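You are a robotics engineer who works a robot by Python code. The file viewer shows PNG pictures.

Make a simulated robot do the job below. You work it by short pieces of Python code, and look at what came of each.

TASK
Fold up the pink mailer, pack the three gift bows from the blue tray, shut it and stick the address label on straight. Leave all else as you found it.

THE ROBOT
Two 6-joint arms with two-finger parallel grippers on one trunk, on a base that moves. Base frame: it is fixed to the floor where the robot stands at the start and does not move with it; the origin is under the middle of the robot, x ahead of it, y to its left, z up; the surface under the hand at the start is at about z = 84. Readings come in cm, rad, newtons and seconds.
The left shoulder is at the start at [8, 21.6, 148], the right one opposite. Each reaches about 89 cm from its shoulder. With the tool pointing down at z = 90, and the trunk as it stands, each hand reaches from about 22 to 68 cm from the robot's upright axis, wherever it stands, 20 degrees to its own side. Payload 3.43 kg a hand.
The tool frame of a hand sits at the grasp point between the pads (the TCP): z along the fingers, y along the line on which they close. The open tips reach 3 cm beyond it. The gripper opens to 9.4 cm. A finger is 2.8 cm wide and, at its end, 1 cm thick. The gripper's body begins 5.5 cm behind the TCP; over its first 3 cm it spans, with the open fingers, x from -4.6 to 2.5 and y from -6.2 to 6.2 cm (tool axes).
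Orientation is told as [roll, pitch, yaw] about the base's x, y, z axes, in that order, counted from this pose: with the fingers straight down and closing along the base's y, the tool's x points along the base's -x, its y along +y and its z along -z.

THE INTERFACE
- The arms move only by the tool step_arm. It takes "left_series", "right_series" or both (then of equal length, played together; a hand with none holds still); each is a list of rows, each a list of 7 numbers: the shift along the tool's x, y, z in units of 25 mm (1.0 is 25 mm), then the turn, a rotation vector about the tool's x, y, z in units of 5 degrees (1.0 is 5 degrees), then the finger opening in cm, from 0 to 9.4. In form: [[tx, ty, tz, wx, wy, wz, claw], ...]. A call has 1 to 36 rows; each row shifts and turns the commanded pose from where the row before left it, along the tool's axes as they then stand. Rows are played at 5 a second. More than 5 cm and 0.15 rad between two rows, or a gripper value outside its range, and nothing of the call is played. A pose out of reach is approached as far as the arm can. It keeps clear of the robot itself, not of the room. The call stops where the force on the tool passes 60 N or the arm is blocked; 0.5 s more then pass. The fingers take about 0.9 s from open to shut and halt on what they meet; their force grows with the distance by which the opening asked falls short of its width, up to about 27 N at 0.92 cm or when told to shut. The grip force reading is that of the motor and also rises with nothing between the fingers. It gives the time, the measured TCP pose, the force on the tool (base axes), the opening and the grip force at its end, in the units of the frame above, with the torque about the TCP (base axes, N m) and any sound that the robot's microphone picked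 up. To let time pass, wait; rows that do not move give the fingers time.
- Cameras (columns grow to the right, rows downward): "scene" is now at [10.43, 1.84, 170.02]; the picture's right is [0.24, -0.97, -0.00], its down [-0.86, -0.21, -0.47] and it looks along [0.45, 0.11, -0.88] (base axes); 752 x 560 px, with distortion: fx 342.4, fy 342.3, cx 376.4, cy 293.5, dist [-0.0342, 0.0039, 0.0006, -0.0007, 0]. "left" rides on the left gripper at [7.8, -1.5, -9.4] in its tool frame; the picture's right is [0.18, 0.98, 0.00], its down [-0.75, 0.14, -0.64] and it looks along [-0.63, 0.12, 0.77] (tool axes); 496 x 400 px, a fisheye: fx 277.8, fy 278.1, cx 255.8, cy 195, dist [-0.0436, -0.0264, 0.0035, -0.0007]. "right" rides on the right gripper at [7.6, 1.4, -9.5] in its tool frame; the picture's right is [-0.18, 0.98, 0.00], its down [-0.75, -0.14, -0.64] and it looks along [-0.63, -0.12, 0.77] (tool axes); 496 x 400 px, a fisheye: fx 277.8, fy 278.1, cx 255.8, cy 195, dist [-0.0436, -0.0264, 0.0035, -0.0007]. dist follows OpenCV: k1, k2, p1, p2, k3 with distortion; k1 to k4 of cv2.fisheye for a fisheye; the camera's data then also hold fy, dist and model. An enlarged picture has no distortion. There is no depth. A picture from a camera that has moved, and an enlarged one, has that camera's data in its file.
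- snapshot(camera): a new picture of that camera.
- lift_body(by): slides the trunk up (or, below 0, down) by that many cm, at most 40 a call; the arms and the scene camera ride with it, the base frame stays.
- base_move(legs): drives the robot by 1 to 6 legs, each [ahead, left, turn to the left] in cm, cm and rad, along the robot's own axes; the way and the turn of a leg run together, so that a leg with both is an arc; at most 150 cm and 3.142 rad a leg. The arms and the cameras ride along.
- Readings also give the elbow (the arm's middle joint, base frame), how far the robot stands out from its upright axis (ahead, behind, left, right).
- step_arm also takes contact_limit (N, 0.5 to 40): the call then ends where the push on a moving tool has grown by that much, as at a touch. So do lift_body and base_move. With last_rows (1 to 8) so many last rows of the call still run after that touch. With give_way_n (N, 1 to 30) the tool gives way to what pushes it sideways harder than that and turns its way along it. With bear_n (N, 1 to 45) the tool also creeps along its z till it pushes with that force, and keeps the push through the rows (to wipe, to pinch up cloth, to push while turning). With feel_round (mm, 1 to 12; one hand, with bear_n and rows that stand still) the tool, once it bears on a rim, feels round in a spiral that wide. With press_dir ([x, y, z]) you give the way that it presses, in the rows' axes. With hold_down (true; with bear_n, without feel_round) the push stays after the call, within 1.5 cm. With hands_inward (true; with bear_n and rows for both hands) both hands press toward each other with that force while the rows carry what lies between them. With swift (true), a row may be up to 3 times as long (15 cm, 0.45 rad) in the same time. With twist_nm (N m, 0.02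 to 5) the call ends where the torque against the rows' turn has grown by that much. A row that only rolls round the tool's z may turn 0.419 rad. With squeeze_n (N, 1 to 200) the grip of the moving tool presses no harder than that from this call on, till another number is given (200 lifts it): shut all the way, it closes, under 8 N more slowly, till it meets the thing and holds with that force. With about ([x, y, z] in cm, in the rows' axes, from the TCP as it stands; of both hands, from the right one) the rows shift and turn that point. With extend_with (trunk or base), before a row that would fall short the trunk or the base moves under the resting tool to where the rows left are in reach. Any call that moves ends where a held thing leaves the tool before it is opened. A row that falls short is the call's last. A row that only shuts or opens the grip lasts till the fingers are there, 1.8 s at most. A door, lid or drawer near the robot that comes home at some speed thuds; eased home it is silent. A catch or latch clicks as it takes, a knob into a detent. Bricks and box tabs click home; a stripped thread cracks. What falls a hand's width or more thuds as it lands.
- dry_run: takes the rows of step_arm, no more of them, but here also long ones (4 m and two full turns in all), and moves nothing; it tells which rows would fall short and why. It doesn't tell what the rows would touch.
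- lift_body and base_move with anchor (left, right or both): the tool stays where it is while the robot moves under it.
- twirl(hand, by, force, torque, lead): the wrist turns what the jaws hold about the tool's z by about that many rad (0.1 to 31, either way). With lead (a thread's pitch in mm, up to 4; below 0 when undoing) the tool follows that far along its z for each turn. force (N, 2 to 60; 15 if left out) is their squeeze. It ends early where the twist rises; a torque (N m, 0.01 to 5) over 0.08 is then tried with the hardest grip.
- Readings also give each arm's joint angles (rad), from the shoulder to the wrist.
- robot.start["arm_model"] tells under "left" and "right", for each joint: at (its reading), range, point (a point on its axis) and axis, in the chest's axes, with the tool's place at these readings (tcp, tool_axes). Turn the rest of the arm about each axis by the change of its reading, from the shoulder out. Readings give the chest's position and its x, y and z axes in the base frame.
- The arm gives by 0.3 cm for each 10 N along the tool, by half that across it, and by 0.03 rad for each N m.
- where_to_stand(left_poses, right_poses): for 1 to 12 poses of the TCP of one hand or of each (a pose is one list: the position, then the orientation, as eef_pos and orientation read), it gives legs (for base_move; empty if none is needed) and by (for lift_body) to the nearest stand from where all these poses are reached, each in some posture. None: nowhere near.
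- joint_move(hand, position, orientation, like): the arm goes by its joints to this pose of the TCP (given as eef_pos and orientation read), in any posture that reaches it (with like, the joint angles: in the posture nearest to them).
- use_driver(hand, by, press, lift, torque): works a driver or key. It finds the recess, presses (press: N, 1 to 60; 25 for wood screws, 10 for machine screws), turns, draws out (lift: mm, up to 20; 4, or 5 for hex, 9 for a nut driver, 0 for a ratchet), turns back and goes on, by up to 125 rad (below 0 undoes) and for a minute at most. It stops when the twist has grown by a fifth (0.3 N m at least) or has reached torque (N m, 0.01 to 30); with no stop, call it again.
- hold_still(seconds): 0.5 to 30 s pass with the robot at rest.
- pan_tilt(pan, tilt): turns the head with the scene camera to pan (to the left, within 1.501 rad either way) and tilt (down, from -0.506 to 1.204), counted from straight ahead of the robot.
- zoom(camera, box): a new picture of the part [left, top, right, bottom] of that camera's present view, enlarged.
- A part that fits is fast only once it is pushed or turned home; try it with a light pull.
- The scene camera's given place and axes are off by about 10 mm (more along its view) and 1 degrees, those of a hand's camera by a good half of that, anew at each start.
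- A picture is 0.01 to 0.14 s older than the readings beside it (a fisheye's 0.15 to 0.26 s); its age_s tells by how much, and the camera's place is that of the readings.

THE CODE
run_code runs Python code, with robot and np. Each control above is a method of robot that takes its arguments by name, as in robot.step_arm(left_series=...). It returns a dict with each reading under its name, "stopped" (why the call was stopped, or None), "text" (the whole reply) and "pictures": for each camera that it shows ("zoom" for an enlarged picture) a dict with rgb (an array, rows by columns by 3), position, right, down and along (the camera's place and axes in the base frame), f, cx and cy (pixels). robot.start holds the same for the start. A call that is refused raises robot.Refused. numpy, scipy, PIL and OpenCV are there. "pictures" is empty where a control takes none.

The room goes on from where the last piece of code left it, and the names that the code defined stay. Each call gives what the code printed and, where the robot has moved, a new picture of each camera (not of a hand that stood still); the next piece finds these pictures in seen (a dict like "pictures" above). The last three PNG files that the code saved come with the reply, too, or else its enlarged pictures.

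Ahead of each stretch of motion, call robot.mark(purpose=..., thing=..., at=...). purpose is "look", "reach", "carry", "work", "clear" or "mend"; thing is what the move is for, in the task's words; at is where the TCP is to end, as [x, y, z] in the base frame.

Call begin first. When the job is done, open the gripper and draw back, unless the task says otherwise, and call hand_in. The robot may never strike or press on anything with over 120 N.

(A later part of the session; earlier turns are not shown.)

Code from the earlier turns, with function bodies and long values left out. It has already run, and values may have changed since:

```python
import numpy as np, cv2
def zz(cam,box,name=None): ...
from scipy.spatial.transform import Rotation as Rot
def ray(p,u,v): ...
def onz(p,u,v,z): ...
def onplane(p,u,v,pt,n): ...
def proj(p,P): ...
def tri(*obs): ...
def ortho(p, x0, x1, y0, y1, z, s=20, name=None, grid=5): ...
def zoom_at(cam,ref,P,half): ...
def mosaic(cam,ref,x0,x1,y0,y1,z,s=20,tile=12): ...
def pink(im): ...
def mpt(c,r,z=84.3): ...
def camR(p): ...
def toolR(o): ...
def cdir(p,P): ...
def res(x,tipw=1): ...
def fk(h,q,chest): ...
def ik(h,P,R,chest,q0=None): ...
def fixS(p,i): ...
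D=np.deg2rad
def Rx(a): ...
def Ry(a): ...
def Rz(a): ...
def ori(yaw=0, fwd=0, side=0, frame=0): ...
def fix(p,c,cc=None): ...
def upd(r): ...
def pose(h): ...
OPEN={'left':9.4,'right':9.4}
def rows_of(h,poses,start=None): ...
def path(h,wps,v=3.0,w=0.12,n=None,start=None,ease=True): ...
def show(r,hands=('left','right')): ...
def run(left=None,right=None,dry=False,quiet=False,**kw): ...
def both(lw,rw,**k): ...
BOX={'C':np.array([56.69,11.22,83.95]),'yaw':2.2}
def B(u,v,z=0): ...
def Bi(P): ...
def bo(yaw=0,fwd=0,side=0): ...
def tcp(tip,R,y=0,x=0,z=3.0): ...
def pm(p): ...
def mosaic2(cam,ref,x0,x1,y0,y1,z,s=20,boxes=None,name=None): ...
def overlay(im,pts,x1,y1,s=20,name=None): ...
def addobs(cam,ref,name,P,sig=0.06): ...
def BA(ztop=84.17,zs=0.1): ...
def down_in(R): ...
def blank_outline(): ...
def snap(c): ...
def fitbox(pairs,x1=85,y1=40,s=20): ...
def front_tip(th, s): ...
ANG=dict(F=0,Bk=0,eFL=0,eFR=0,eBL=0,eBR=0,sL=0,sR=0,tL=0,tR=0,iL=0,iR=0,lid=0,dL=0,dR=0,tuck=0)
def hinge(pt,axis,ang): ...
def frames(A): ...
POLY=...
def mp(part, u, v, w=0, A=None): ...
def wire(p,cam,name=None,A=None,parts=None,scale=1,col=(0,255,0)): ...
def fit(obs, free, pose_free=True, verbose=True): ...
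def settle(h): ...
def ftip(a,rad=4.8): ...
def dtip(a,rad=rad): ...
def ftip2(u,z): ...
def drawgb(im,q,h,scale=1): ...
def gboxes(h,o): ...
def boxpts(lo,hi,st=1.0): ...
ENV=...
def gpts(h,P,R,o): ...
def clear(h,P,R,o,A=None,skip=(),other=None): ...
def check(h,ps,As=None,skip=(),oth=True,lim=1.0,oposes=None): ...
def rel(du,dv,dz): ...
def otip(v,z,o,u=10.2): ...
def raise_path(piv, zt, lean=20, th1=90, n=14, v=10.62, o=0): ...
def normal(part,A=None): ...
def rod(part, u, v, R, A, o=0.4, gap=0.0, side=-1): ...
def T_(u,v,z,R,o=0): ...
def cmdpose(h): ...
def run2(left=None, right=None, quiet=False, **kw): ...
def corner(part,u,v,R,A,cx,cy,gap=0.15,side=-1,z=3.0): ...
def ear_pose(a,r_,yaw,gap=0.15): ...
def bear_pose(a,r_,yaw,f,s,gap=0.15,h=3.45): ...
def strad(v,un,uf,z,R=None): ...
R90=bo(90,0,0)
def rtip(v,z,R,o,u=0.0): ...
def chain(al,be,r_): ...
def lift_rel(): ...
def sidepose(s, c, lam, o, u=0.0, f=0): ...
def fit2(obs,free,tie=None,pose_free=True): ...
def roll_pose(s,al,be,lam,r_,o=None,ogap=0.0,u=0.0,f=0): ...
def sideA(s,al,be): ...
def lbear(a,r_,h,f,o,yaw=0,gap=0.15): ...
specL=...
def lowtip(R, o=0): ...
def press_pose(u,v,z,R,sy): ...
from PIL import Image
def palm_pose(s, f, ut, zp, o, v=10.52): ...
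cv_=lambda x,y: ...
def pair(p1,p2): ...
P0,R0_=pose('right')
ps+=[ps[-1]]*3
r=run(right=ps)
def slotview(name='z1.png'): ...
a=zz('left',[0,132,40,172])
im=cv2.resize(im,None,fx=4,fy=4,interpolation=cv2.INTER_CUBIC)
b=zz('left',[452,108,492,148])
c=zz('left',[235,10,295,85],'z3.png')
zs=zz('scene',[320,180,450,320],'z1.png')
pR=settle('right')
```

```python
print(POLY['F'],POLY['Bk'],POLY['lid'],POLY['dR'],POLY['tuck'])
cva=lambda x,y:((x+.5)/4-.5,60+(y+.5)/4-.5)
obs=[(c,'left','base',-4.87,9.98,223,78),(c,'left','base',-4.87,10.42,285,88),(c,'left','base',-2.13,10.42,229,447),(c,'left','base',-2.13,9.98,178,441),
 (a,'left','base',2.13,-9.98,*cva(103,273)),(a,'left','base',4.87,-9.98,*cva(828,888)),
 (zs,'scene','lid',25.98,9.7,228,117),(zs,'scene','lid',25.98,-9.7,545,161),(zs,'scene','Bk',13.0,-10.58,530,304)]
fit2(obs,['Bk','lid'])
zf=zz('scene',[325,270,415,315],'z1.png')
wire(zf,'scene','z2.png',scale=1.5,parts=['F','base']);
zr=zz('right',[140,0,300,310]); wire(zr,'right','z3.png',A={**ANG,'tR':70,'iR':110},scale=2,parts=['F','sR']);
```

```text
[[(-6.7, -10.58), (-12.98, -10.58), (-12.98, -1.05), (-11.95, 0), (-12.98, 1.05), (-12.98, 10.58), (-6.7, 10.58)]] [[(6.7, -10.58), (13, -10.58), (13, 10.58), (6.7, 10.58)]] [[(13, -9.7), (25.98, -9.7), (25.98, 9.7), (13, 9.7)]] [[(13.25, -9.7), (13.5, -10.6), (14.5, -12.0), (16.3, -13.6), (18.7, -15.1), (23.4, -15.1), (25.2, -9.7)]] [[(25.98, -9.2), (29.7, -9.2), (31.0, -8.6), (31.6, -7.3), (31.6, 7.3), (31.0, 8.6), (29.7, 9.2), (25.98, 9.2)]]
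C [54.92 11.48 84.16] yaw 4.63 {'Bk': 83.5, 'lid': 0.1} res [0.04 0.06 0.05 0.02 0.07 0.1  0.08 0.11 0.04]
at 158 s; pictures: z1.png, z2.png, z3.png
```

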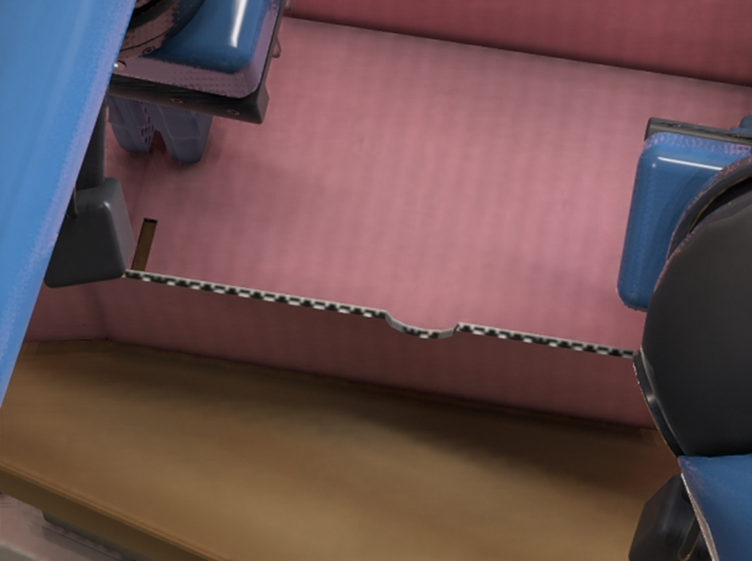

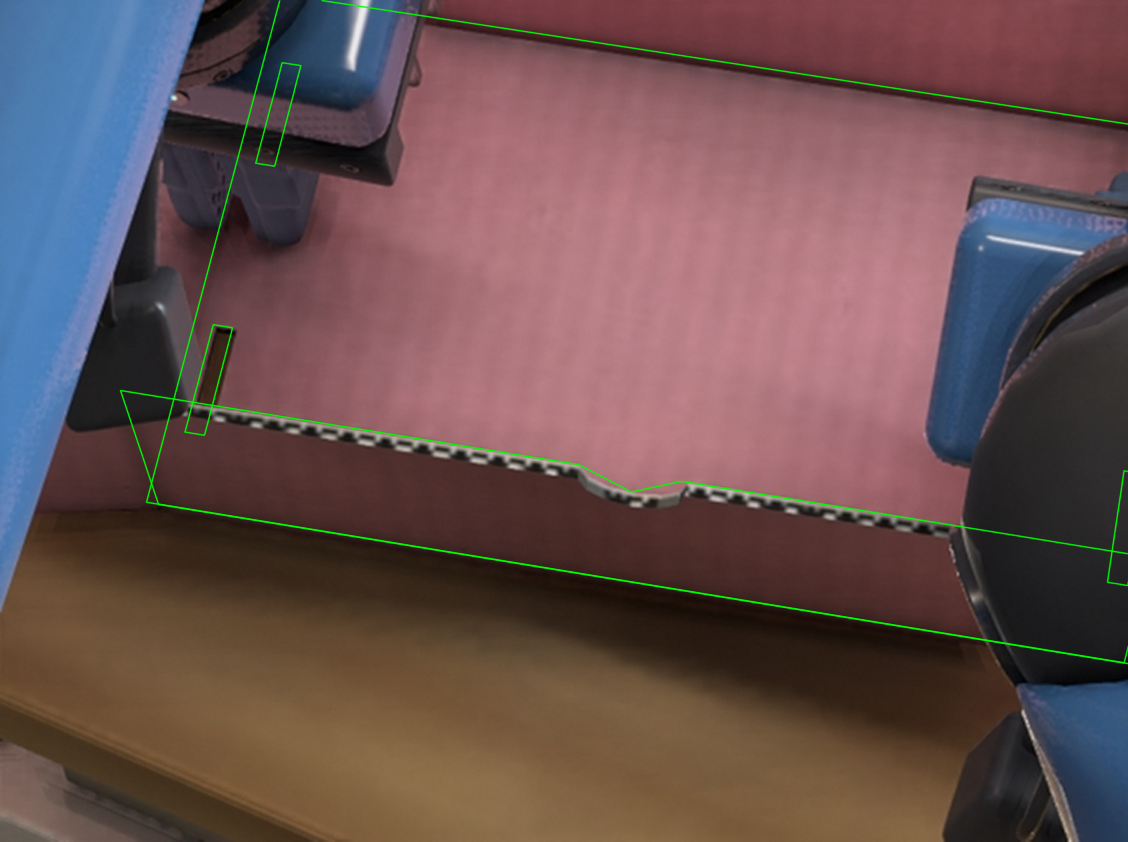

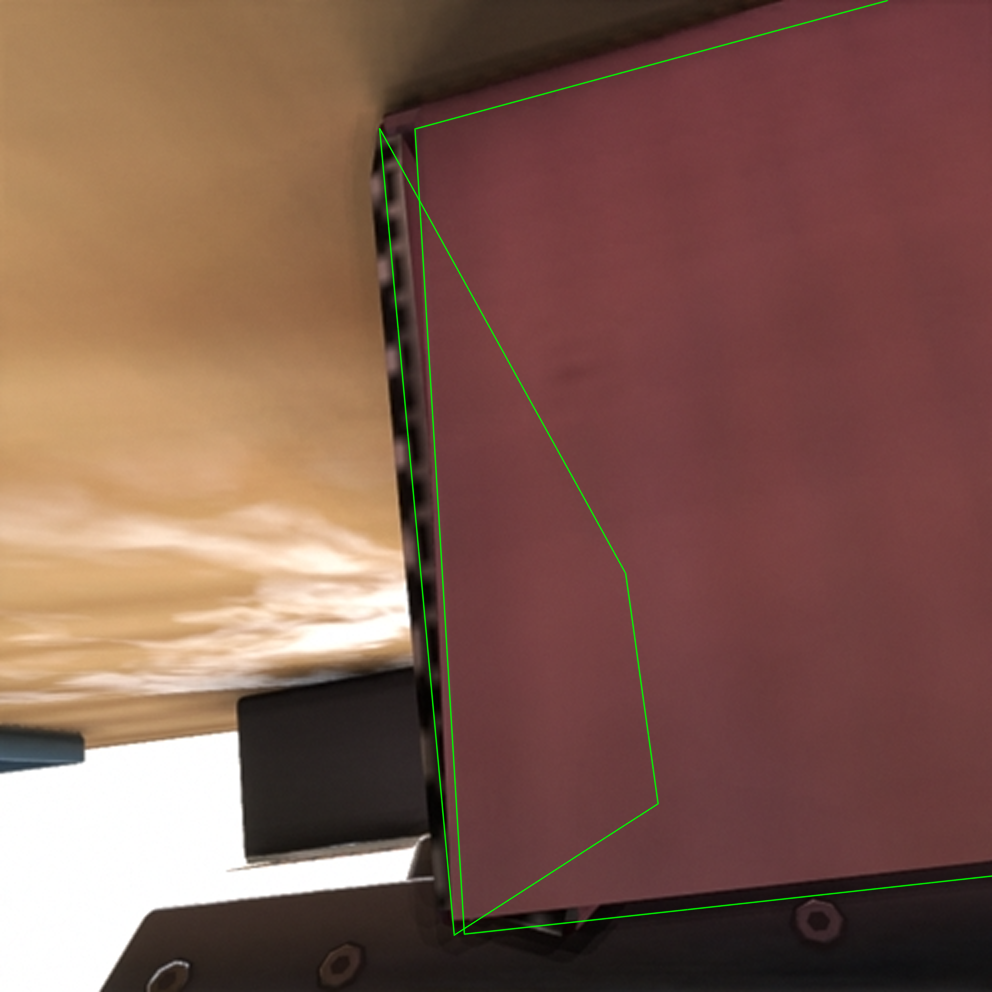

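```python
ANG['F']=83.5; ANG['tR']=70; ANG['iR']=110
wp=[lbear(*s) for s in specL]
P0,R0_=pose('left'); print(Bi(P0),[Bi(w[0]).round(2) for w in wp])
robot.mark(purpose='work',thing='pink mailer, left back ear',at=wp[0][0].round(1).tolist())
ps=[(P0,R0_,2.0)]*2+path('left',wp[:1],v=0.6,n=4)
ps=[(a_,b_,2.0) for a_,b_,c_ in ps]; ps+=[ps[-1]]*3
r=run2(left=ps)
print(r['right_mean force'])
pR=settle('right'); pL=settle('left'); print(Bi(pose('right')[0]))
z2=zz('right',[170,255,250,310],'z2.png'); a=slotview()
```

```text
[ 0.85506319 10.39895766  3.418     ] [array([0.39, 9.89, 4.05]), array([0.33, 8.77, 5.01]), array([0.63, 7.07, 5.8 ]), array([1.47, 5.57, 5.97]), array([2.62, 4.69, 5.84]), array([3.61, 4.31, 5.73])]
stopped: None | clock 160.6 | chest z 141.99
left [54.58, 21.28, 87.74] [ -0.1 -11.3   4.5] F [-0.4, 0.7, 0.6] T [-0.02, -0.01, 0.01] w 1.97 g 0.3
right [56.5, 1.1, 88.06] [  1.1 -42.2   3.6] F [-4.9, -0.3, 36.7] T [-0.06, 1.93, -0.01] w 1.5 g 0.2
  > left joints allow a turn about the tool's z of: [2.967, -2.793]
  > stops so far: 1, the hardest at 72 N
[-5.58, 0.18, 37.64]
[  0.55702388 -10.50517764   3.815     ]
at 161 s; pictures: scene, left, z2.png, z1.png
```

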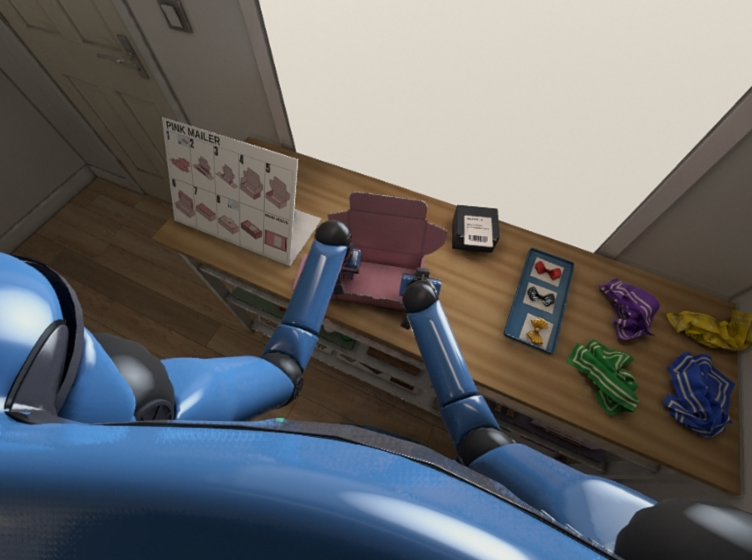

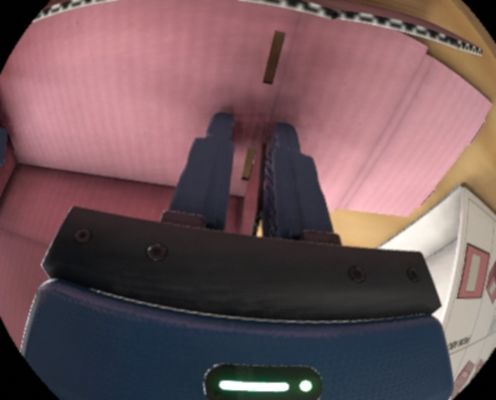

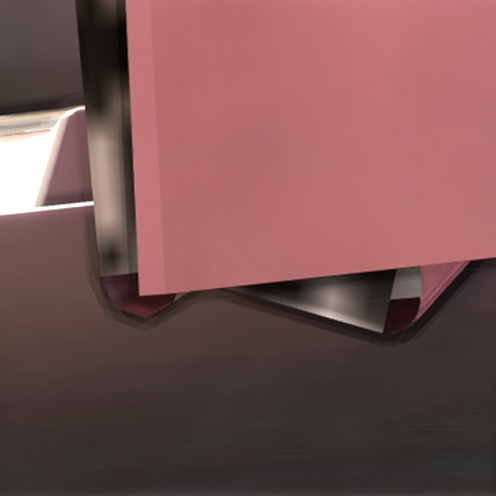

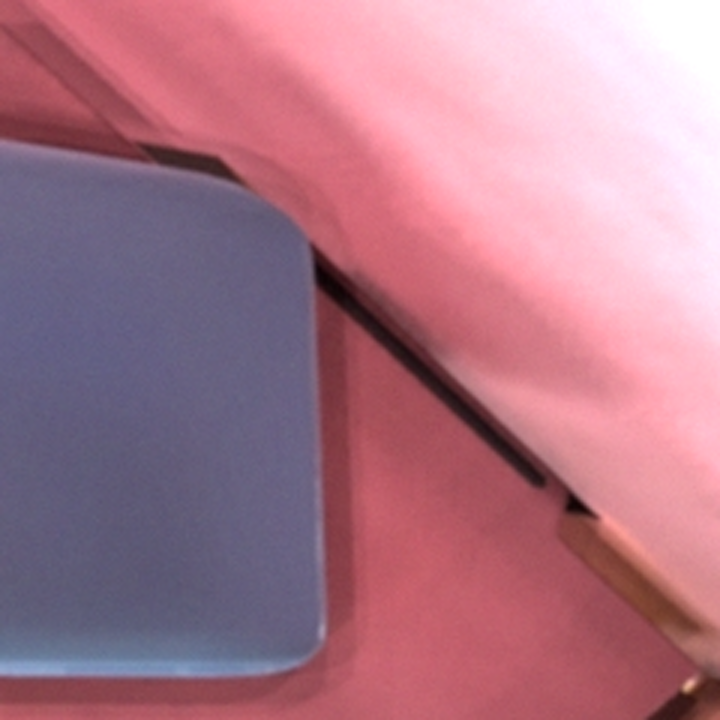

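```python
P0,R0_=pose('right'); piv=P0+R0_@np.array([2.3,0.35,-5.45]); ax=Rz(BOX['yaw'])@np.array([1,0,0.])
def rolled(a,dz,o=1.5):
    Q=Rot.from_rotvec(-D(a)*ax).as_matrix(); return (piv+Q@(P0-piv)+np.array([0,0,dz]),Q@R0_,o)
print(Bi(rolled(3.5,0)[0])-Bi(P0))
ps=[rolled(0,0.6),rolled(0.5,1.2),rolled(1.5,1.25),rolled(2.5,1.25),rolled(3.5,1.25),rolled(3.5,1.25)]+[rolled(3.5,1.25-0.2*i) for i in range(1,7)]+[rolled(3.5,0)]*3
robot.mark(purpose='work',thing='pink mailer, right inner wall',at=ps[-1][0].round(1).tolist())
r=run(right=ps)
print(r['right_mean force'])
pR=settle('right'); pL=settle('left'); print(Bi(pose('right')[0]))
z2=zz('right',[170,255,250,310],'z2.png'); a=slotview()
```

```text
[-2.44249065e-15 -1.51500426e-01  2.53931850e-02]
stopped: None | clock 163.7 | chest z 142.0
left [54.58, 21.25, 87.73] [ -0.1 -11.3   4.5] F [-0.5, -0.6, 0.7] T [0.01, 0.0, -0.01] w 1.96 g 0.2
right [56.5, 0.87, 88.06] [ -3.5 -42.6   6.7] F [-3.0, -1.5, 41.0] T [0.04, 1.97, -0.04] w 1.59 g 2.4
  > right joints allow a turn about the tool's z of: [2.269, -3.665]
  > stops so far: 1, the hardest at 72 N
[-3.58, -1.66, 40.34]
[  0.56996972 -10.64267093   3.992     ]
at 164 s; pictures: scene, right, z2.png, z1.png
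```

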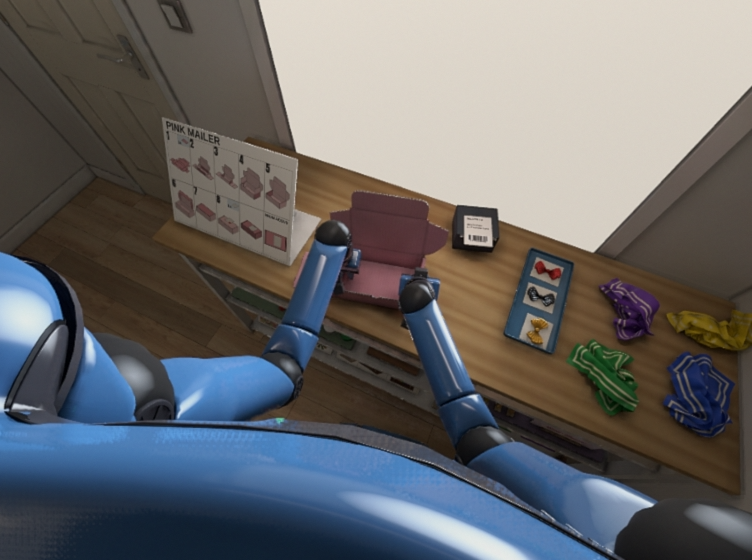

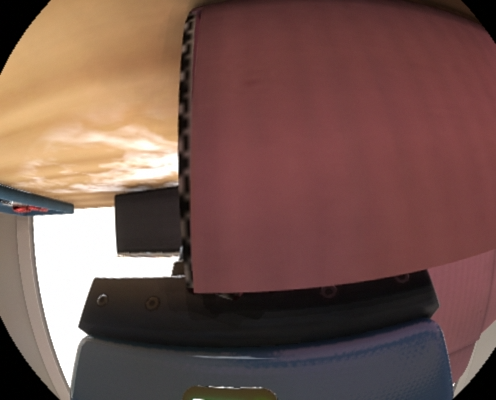

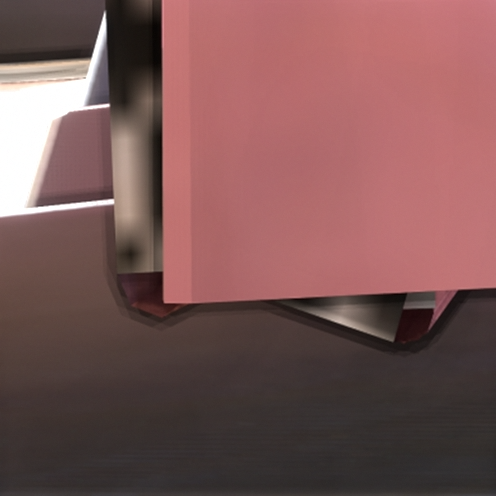

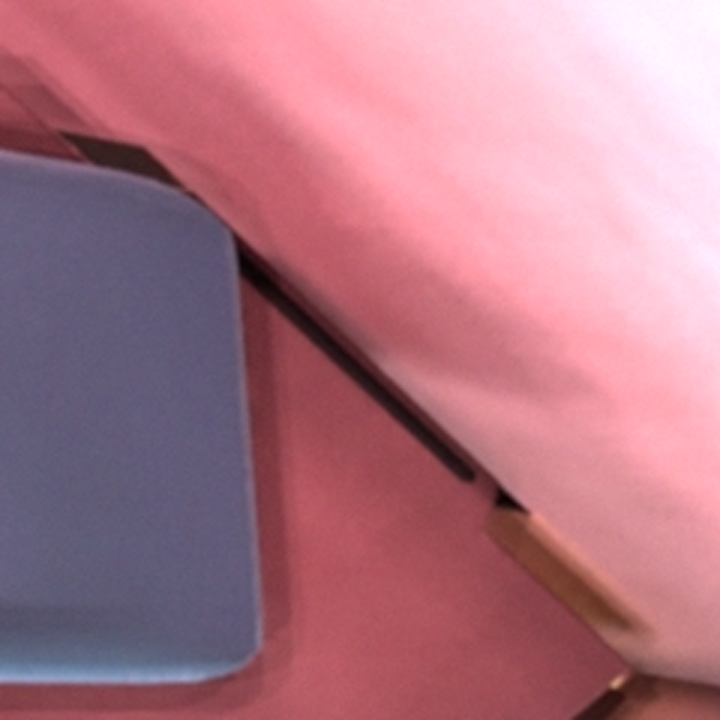

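```python
zs0=zz('scene',[340,180,450,260])
wp=[lbear(*s) for s in specL]
ps=path('left',wp[1:],v=1.0)
check('left',ps,skip=('eBL',),lim=0.3)
robot.mark(purpose='work',thing='pink mailer, left back ear',at=wp[-1][0].round(1).tolist())
r=run(left=ps+[ps[-1]]*2)
print(r['left_mean force'],r['right_mean force'])
zs1=zz('scene',[340,180,450,260])
Image.fromarray(np.concatenate([zs0['rgb'][:280],zs1['rgb'][:280]])).save('z1.png')
pL=settle('left'); wire(pL,'left','z2.png',A={**ANG,'eBL':168},scale=2);
```

```text
checked 11
stopped: None | clock 166.4 | chest z 141.99
left [58.23, 15.91, 89.82] [ -0.5 -22.9   4.9] F [-1.0, -0.3, -0.3] T [0.0, 0.03, 0.0] w 3.96 g 0.2
right [56.5, 0.87, 88.05] [ -3.7 -42.6   6.7] F [-2.8, -1.5, 39.0] T [0.03, 2.01, -0.05] w 1.59 g 2.8
  > left joints allow a turn about the tool's z of: [3.142, -2.793]
  > stops so far: 1, the hardest at 72 N
[-0.74, 0.02, -0.19] [-3.07, -1.37, 39.23]
at 166 s; pictures: scene, left, z1.png, z2.png
```

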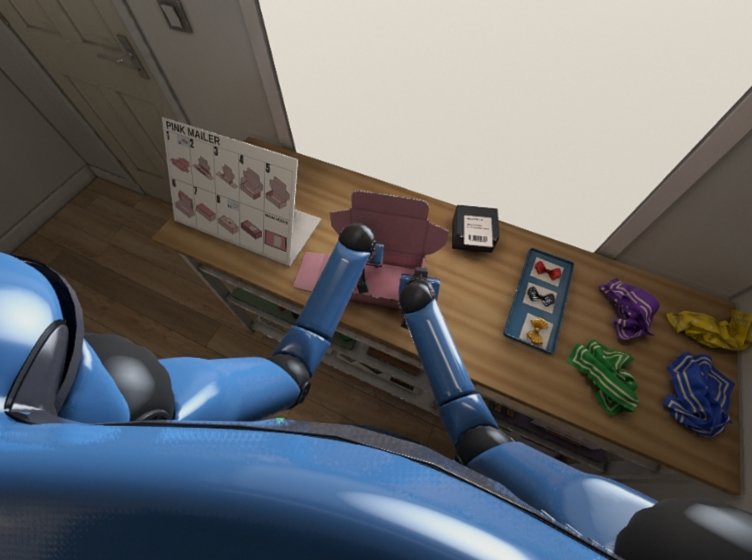

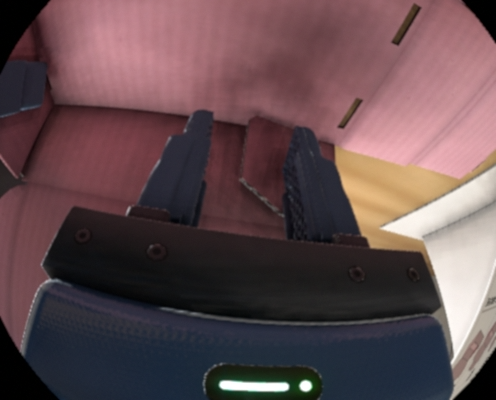

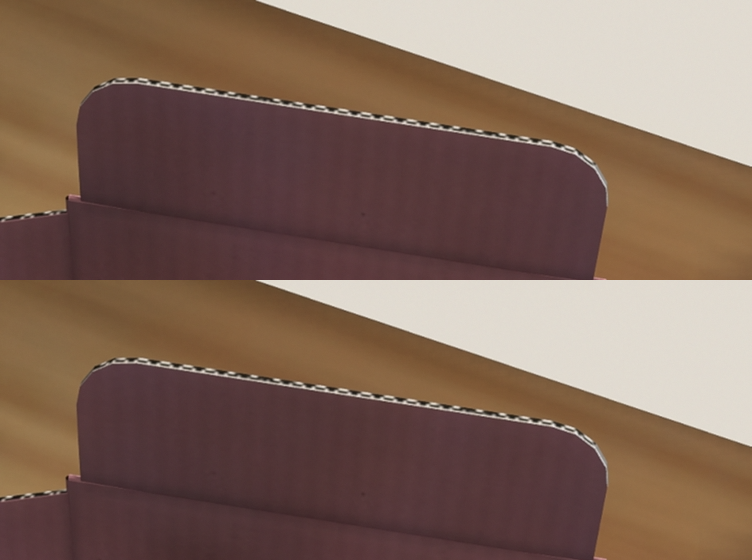

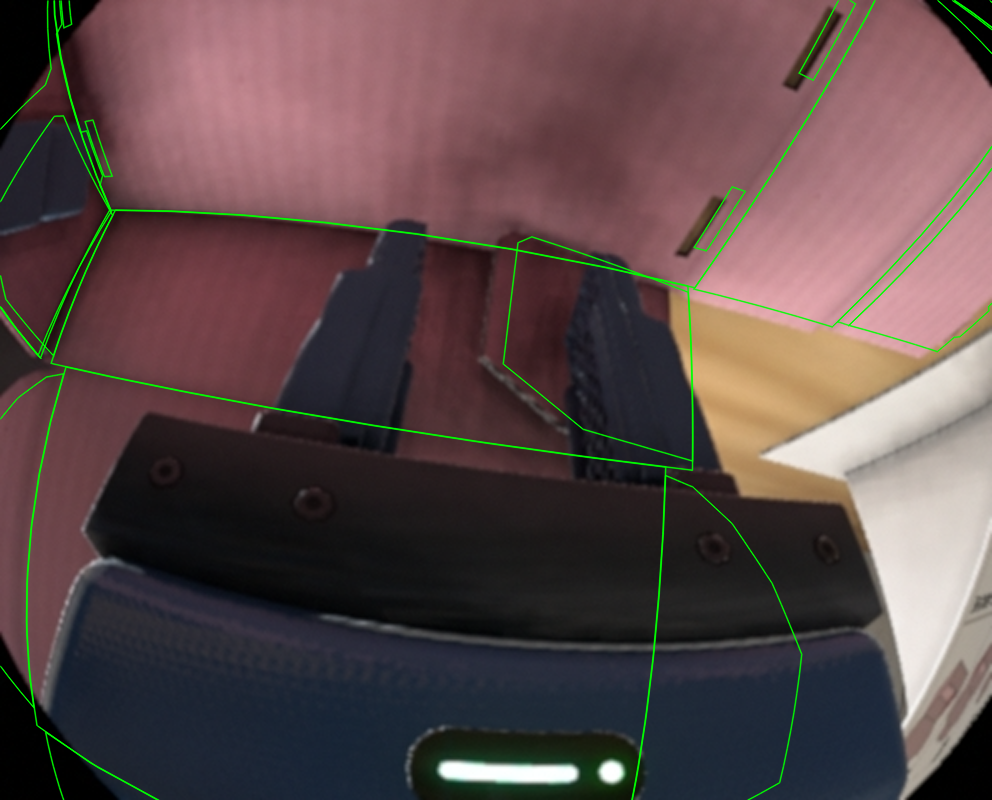

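```python
zs=zz('scene',[290,180,450,320],'z1.png')
zl=zz('left',[320,0,440,140],'z2.png')
zc=zz('left',[0,90,90,200],'z3.png')
```

```text
at 166 s; pictures: z1.png, z2.png, z3.png
```

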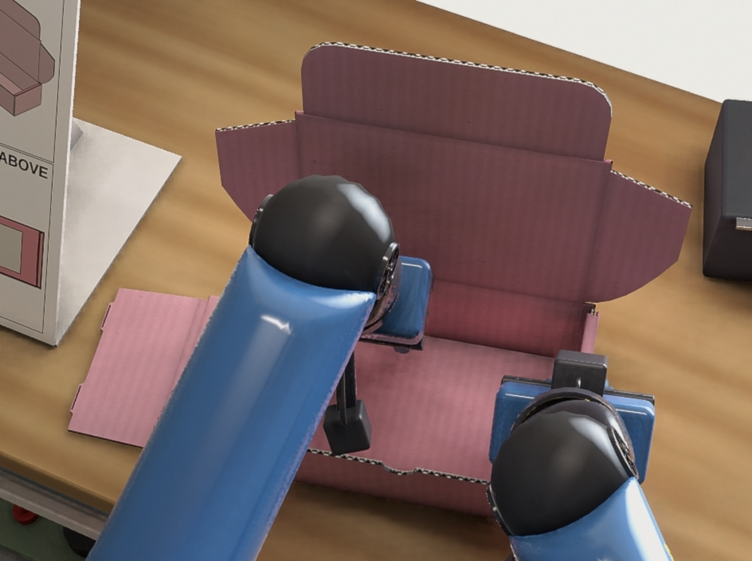

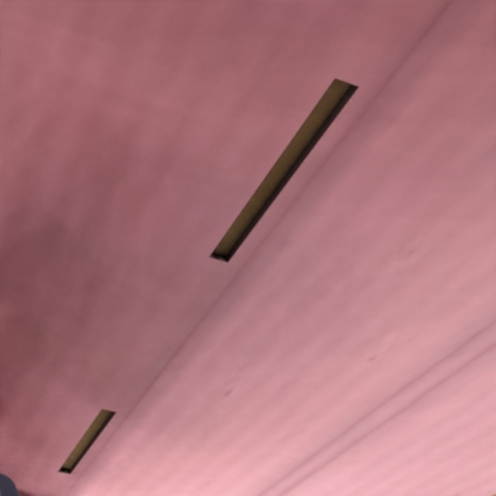

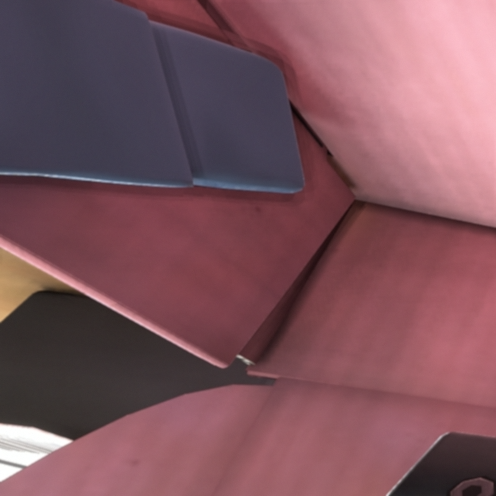

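```python
obs=[(zl,'left','base',-4.87,9.98,335,79),(zl,'left','base',-4.87,10.42,358,87),(zl,'left','base',-2.13,10.42,227,262),(zl,'left','base',-2.13,9.98,210,257),
 (zl,'left','base',2.13,9.98,102,409),(zl,'left','base',4.87,9.98,58,471),
 (zs,'scene','lid',25.98,9.7,295,112),(zs,'scene','lid',25.98,-9.7,613,161),(zs,'scene','iL',6.08,23.9,118,289),(zs,'scene','iL',-6.08,23.9,68,431),(zc,'left','Bk',13.0,-10.58,248,374),(zc,'left','base',4.87,-9.98,334,156)]
fit2(obs,['Bk','lid'])
print(Bi(pose('right')[0]),Bi(pose('left')[0]))
q=fix(zc,'left'); nV=Rz(BOX['yaw'])@np.array([0,1,0.]); nU=Rz(BOX['yaw'])@np.array([1,0,0.])
print('inner top corner',Bi(onplane(q,228,367,B(0,-10.1,0),nV)).round(2),'ear top',Bi(onplane(q,238,355,B(0,-10.42,0),nV)).round(2),Bi(onplane(q,252,362,B(0,-10.42,0),nV)).round(2),'wall top',Bi(onplane(q,248,374,B(0,-10.58,0),nV)).round(2))
zd=zz('left',[0,160,36,196],'z1.png')
```

```text
C [55.25 11.19 84.16] yaw 3.66 {'Bk': 83.5, 'lid': 0.3} res [0.05 0.05 0.05 0.06 0.02 0.05 0.05 0.1  0.08 0.06 0.02 0.07]
[  0.58800393 -10.37414347   3.89      ] [3.26229248 4.58454466 5.692     ]
inner top corner [  6.33 -10.1    6.54] ear top [  6.64 -10.42   6.02] [  7.05 -10.42   5.99] wall top [  7.32 -10.58   6.25]
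at 166 s; pictures: z1.png
```

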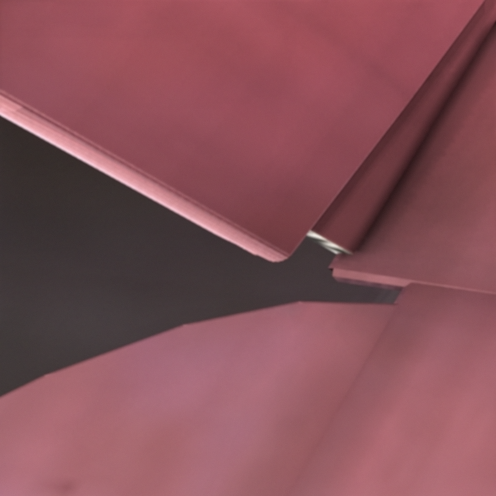

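```python
ANG['eBL']=92
P0,R0_=pose('right'); piv=P0+R0_@np.array([2.3,0.35,-5.45]); ax=Rz(BOX['yaw'])@np.array([1,0,0.])
Rp=bo(0,14,0)
wl=[lbear(140,4.4,3.2,22,4),lbear(115,4.3,2.4,18,3.6),lbear(97,4.0,1.7,15,2.6),T_(2.1,10.5,1.5,Rp,1.2),T_(2.1,10.5,1.5,Rp,0)]
pl=path('left',wl,v=1.3); pl+=[pl[-1]]*3
n=len(pl); pr=[rolled(-3.5*min(1,i/8),1.65*min(1,i/5),1.45) for i in range(1,n+1)]
check('left',pl,skip=('eBL',),lim=0.3)
robot.mark(purpose='reach',thing='pink mailer, left back ear',at=wl[-1][0].round(1).tolist())
r=run(left=pl,right=pr)
print(r['left_mean force'],r['right_mean force'])
pR=settle('right'); pL=settle('left'); print(Bi(pose('right')[0]),Bi(pose('left')[0]))
wire(pL,'left','z2.png',scale=2); z2=zz('right',[170,255,250,310],'z1.png')
```

```text
checked 12
stopped: stopped in row 8 (right hand): the held thing left the tool; the commanded pose is now the measured one | clock 168.6 | chest z 142.05
left [56.35, 21.87, 88.38] [ -0.2 -13.6   3.2] F [0.4, 0.1, 0.1] T [-0.03, -0.03, 0.0] w 0.72 g 5.0
right [56.71, 0.75, 88.5] [  0.1 -43.1   3. ] F [-0.2, -0.4, 2.4] T [0.03, 0.27, 0.01] w 1.49 g 1.6
  > left joints allow a turn about the tool's z of: [2.967, -2.967]
  > right joints allow a turn about the tool's z of: [2.269, -3.665]
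  > stops so far: 1, the hardest at 72 N
  > stopped in row 8 (right hand): the held thing left the tool; the commanded pose is now the measured one
Traceback (most recent call last):
  File "code106", line 10, in <module>
    print(r['left_mean force'],r['right_mean force'])
          ~^^^^^^^^^^^^^^^^^^^
KeyError: 'left_mean force'
at 169 s; pictures: scene, right, left
```

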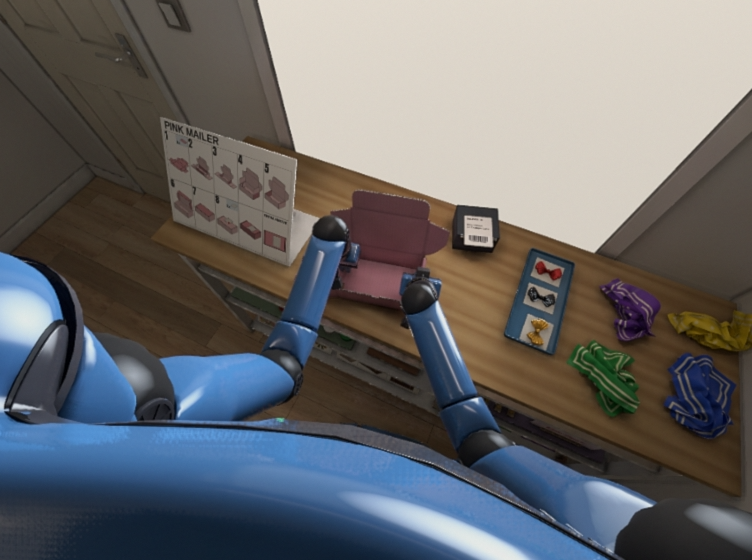

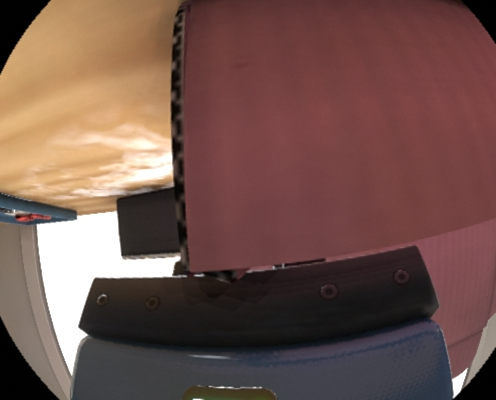

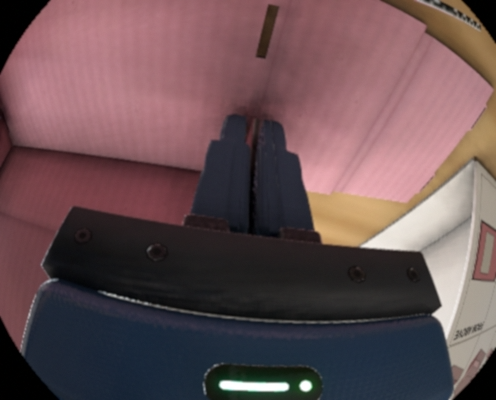

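```python
pR=settle('right'); pL=settle('left'); print(Bi(pose('right')[0]),Bi(pose('left')[0]),OPEN)
wire(pL,'left','z2.png',scale=2); z2=zz('right',[170,255,250,310],'z1.png')
a=zz('left',[0,100,56,156]); Image.fromarray(np.clip(a['rgb']*1.8,0,255).astype(np.uint8)).resize((992,992),Image.BICUBIC).save('z3.png')
```

```text
[  0.66446319 -10.38505132   4.355     ] [ 1.64625626 10.56703085  4.334     ] {'left': 0.0, 'right': 1.45}
at 169 s; pictures: z2.png, z1.png, z3.png
```

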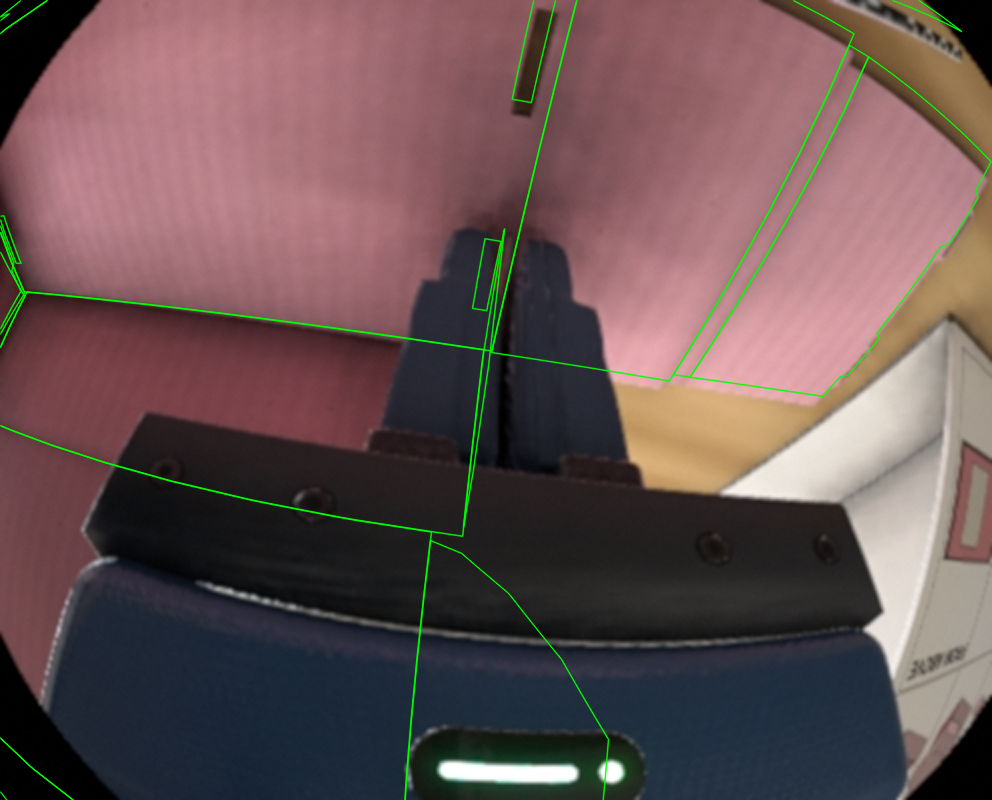

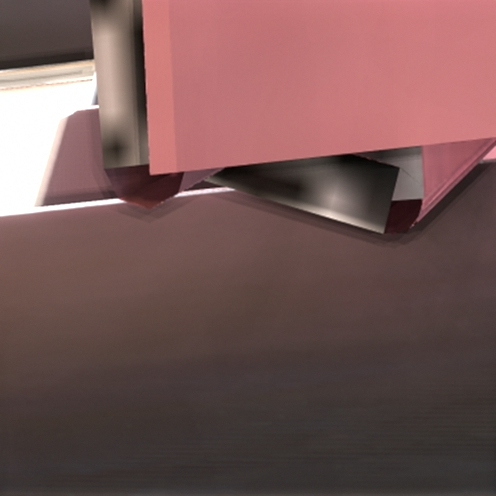

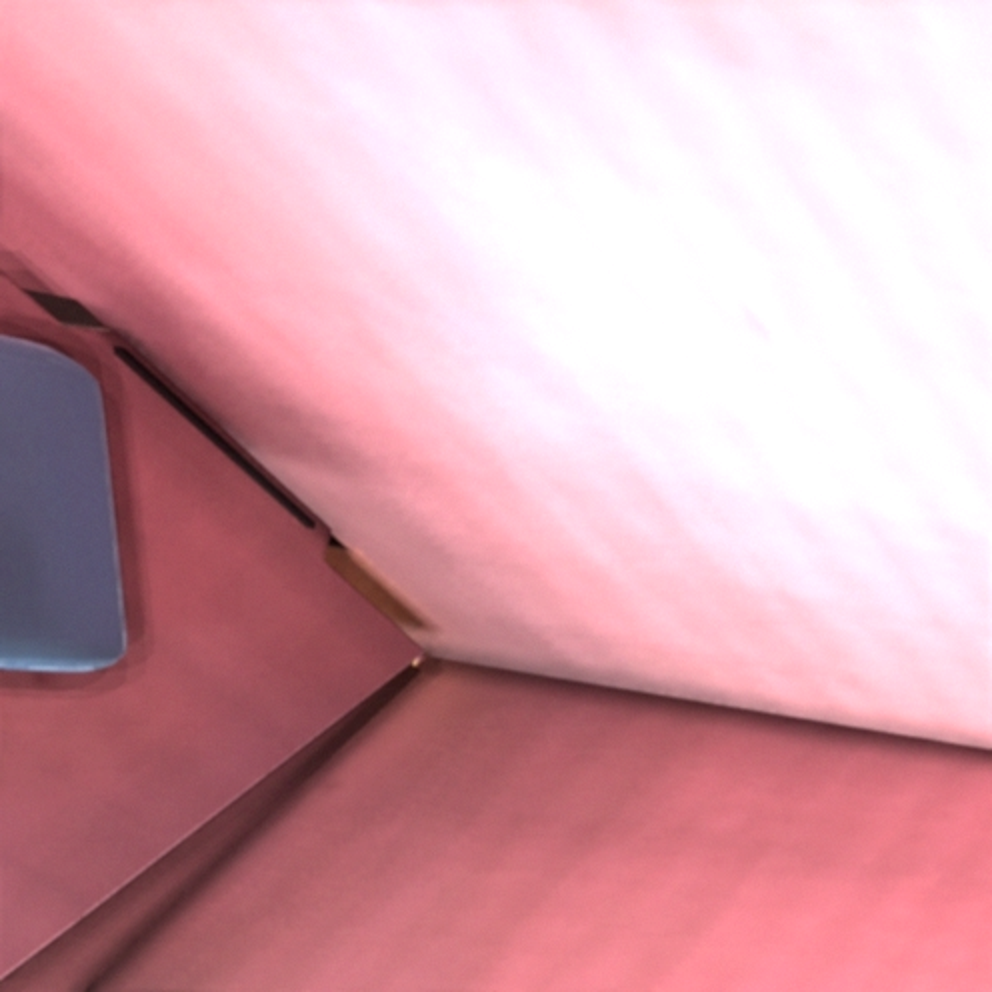

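```python
PL0,RL0=pose('left'); P0,R0_=pose('right'); axv=Rz(BOX['yaw'])@np.array([0,1,0.]); pv=B(6.95,10.58,0)
def swung(a,dz=0):
    Q=Rot.from_rotvec(-D(a)*axv).as_matrix(); return (pv+Q@(PL0-pv)+np.array([0,0,dz]),Q@RL0,0)
print(Bi(swung(7.5)[0]),Bi(swung(7.5)[0]+swung(7.5)[1]@np.array([1.35,0,3])))
pl=[swung(0)]*2+[swung(a,-0.02*a) for a in (1.5,3.5,5.5,7.5)]; pl+=[pl[-1]]*15
pr=[(P0,R0_,1.49)]*6+[(P0-np.array([0,0,min(2.0,0.2*i)]),R0_,1.1) for i in range(0,15)]
robot.mark(purpose='work',thing='pink mailer, back wall and right inner wall',at=pl[-1][0].round(1).tolist())
r=run(left=pl,right=pr,squeeze_n=200)
print(r.get('left_mean force'),r.get('right_mean force'))
pR=settle('right'); pL=settle('left'); print(Bi(pose('right')[0]),Bi(pose('left')[0]))
z2=zz('right',[170,255,250,310],'z1.png')
a=zz('left',[0,100,66,190]); Image.fromarray(np.clip(a['rgb']*1.8,0,255).astype(np.uint8)).resize((992,992),Image.BICUBIC).save('z3.png')
zs=zz('scene',[290,180,450,320]); wire(zs,'scene','z2.png',scale=1.5);
```

```text
[ 1.12593001 10.56703085  3.60464455] [ 0.96161148 10.56764815  0.31899408]
stopped: None | clock 178.4 | chest z 142.16
left [55.34, 21.64, 87.73] [ -0.3 -21.3   3.3] F [0.8, 0.2, -0.4] T [0.03, 0.03, -0.02] w 0.72 g 4.7
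right [56.53, 0.88, 87.87] [  0.3 -42.3   3.4] F [-2.3, -6.1, 35.7] T [-0.19, 1.47, 0.0] w 1.39 g 7.6
  > left joints allow a turn about the tool's z of: [2.967, -2.793]
  > right joints allow a turn about the tool's z of: [2.269, -3.665]
  > heard: click, click
  > stops so far: 1, the hardest at 72 N
[1.02, 0.23, 0.6] [-2.34, -5.51, 36.38]
[  0.58550038 -10.25674359   3.906     ] [ 0.81228638 10.42202315  3.643     ]
at 178 s; pictures: scene, right, left, z1.png, z3.png, z2.png
```

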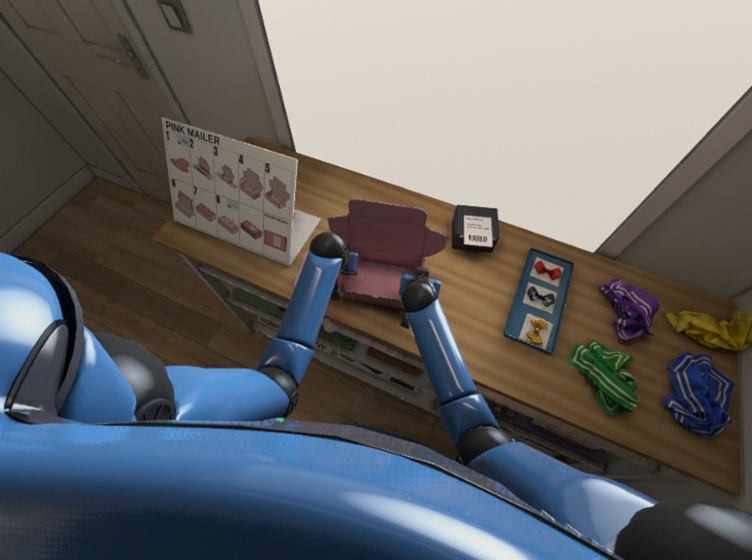

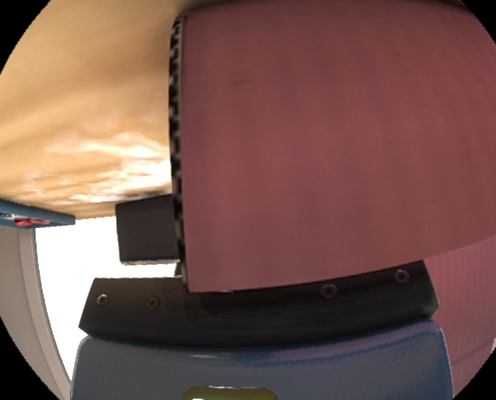

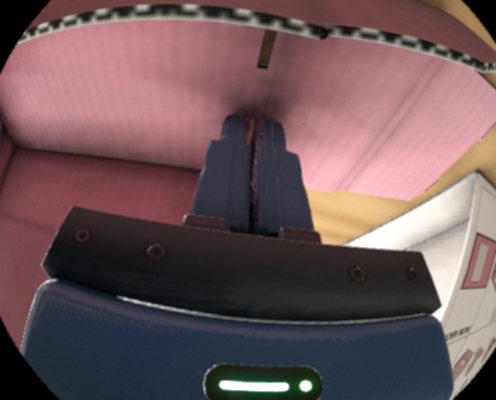

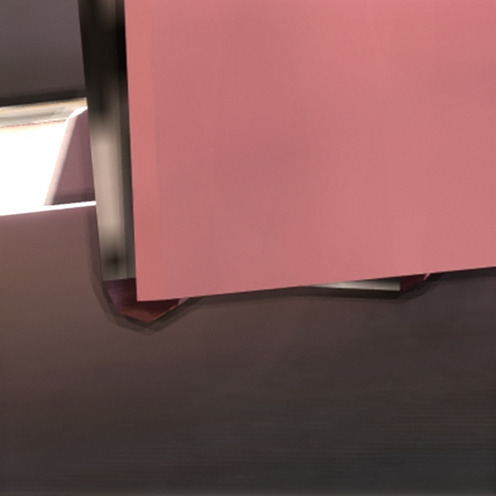

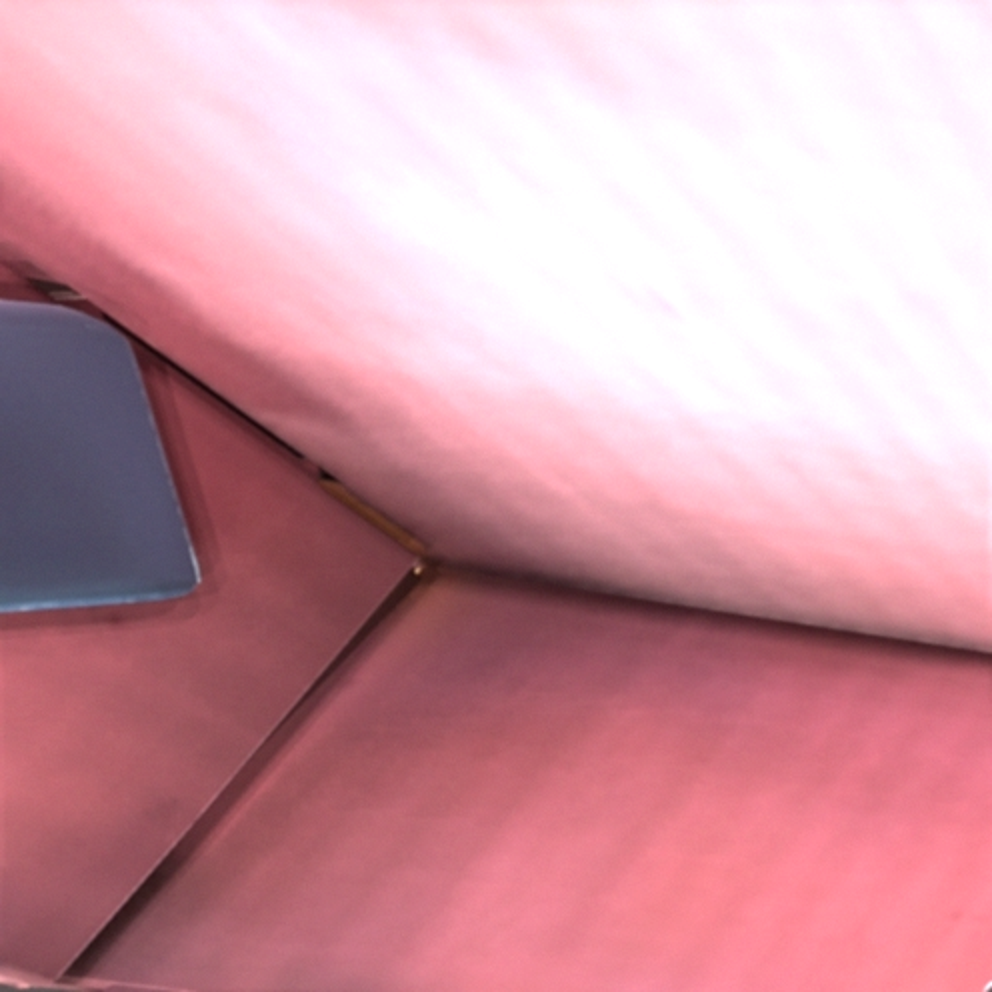

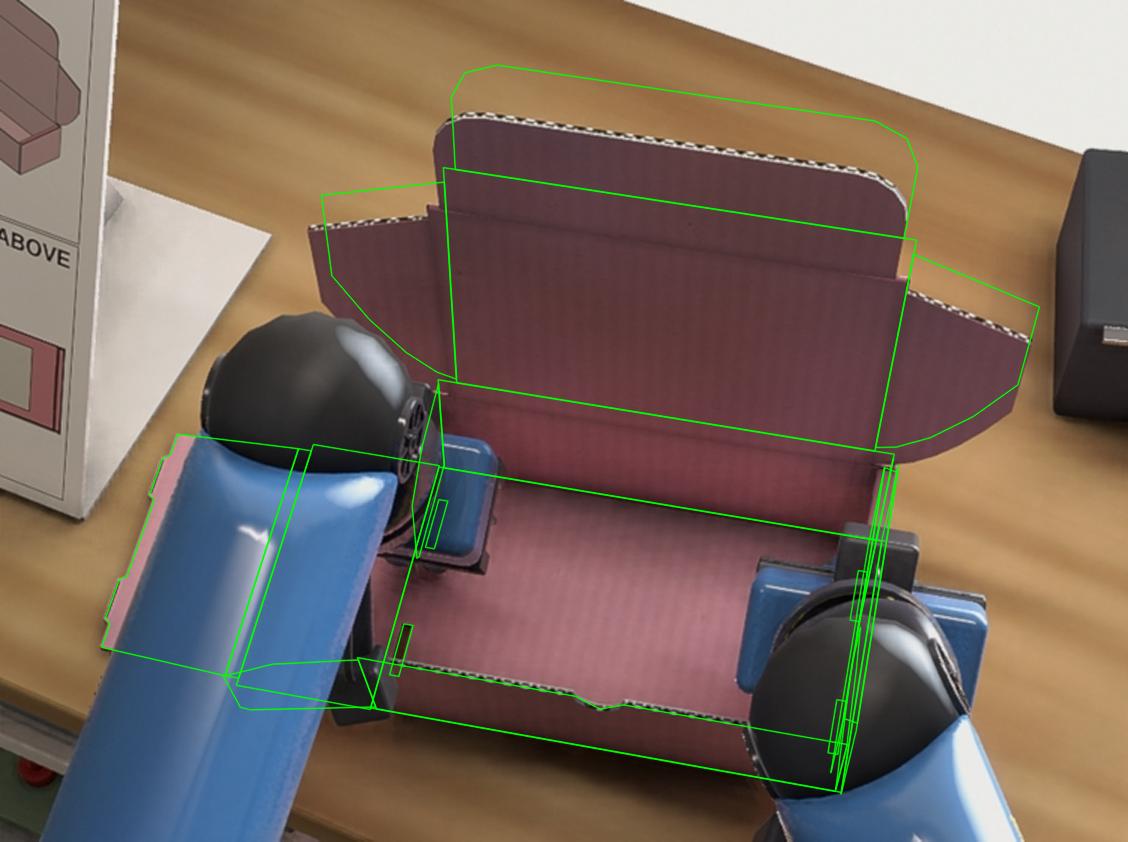

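```python
for k,v in ENV.items(): print(k,v.shape,v.min(0).round(1),v.max(0).round(1))
c_=ENV['card']; print(c_[np.argsort(c_[:,2])[-3:]], c_[np.argsort(c_[:,1])[:3]], c_[np.argsort(c_[:,1])[-3:]])
for n in ('spec1','spec2','spec3','seq'): print(n,globals().get(n))
print(R90.round(2))
import linecache
srcs=[k for k in linecache.cache if k.startswith('code') or 'code' in k]
print(srcs[-50:])
```

```text
card (2814, 3) [53.8 37.6 84. ] [ 64.4  82.4 112. ]
disp (764, 3) [ 72. -18.  84.] [85.  -5.3 93.5]
[[ 57.62481758  59.71786502 112.        ]
 [ 64.02889102  79.91261294 112.        ]
 [ 53.97820585  39.03690221 112.        ]] [[ 56.56201938  37.56587956 104.        ]
 [ 56.56201938  37.56587956 103.        ]
 [ 56.56201938  37.56587956  85.        ]] [[ 61.61872567  82.36844334  98.        ]
 [ 61.61872567  82.36844334 112.        ]
 [ 61.61872567  82.36844334 111.        ]]
spec1 [(7, 19, 45, 4.7, 0), (12, 28, 45, 4.7, 0), (20, 37, 44, 4.7, 0.5), (33, 45, 42, 4.7, 2), (48, 52, 40, 4.7, 3.5), (61, 60, 38, 4.65, 4.5), (70, 70, 36, 4.6, 5), (75, 80, 35, 4.55, 5.1), (79, 90, 32, 4.5, None)]
spec2 [(88.5, 88, 28, 3.3, None, 0.4), (87, 104, 23, 3.3, None, 0.15), (87, 119, 18, 3.3, None, 0.05), (87.5, 134, 13, 3.4, None), (88, 148, 9, 3.6, None)]
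spec3 [(89, 156, 7, 4.2, None), (89.5, 164, 5, 4.7, None), (90, 170, 2.5, 4.8, None)]
seq [(0, 26, 0.03), (2, 31, 0), (6, 35, 0), (11, 38, 0), (16, 40, 0), (21, 41, 0)]
[[ 0.07 -1.    0.  ]
 [-1.   -0.07  0.  ]
 [ 0.    0.   -1.  ]]
['code60', 'code61', 'code62', 'code63', 'code64', 'code65', 'code66', 'code67', 'code68', 'code69', 'code70', 'code71', 'code72', 'code73', 'code74', 'code75', 'code76', 'code77', 'code78', 'code79', 'code80', 'code81', 'code82', 'code83', 'code84', 'code85', 'code86', 'code87', 'code88', 'code89', 'code90', 'code91', 'code92', 'code93', 'code94', 'code95', 'code96', 'code97', 'code98', 'code99', 'code100', 'code101', 'code102', 'code103', 'code104', 'code105', 'code106', 'code107', 'code108', 'code109']
at 178 s; pictures: none, as the robot has not moved
```

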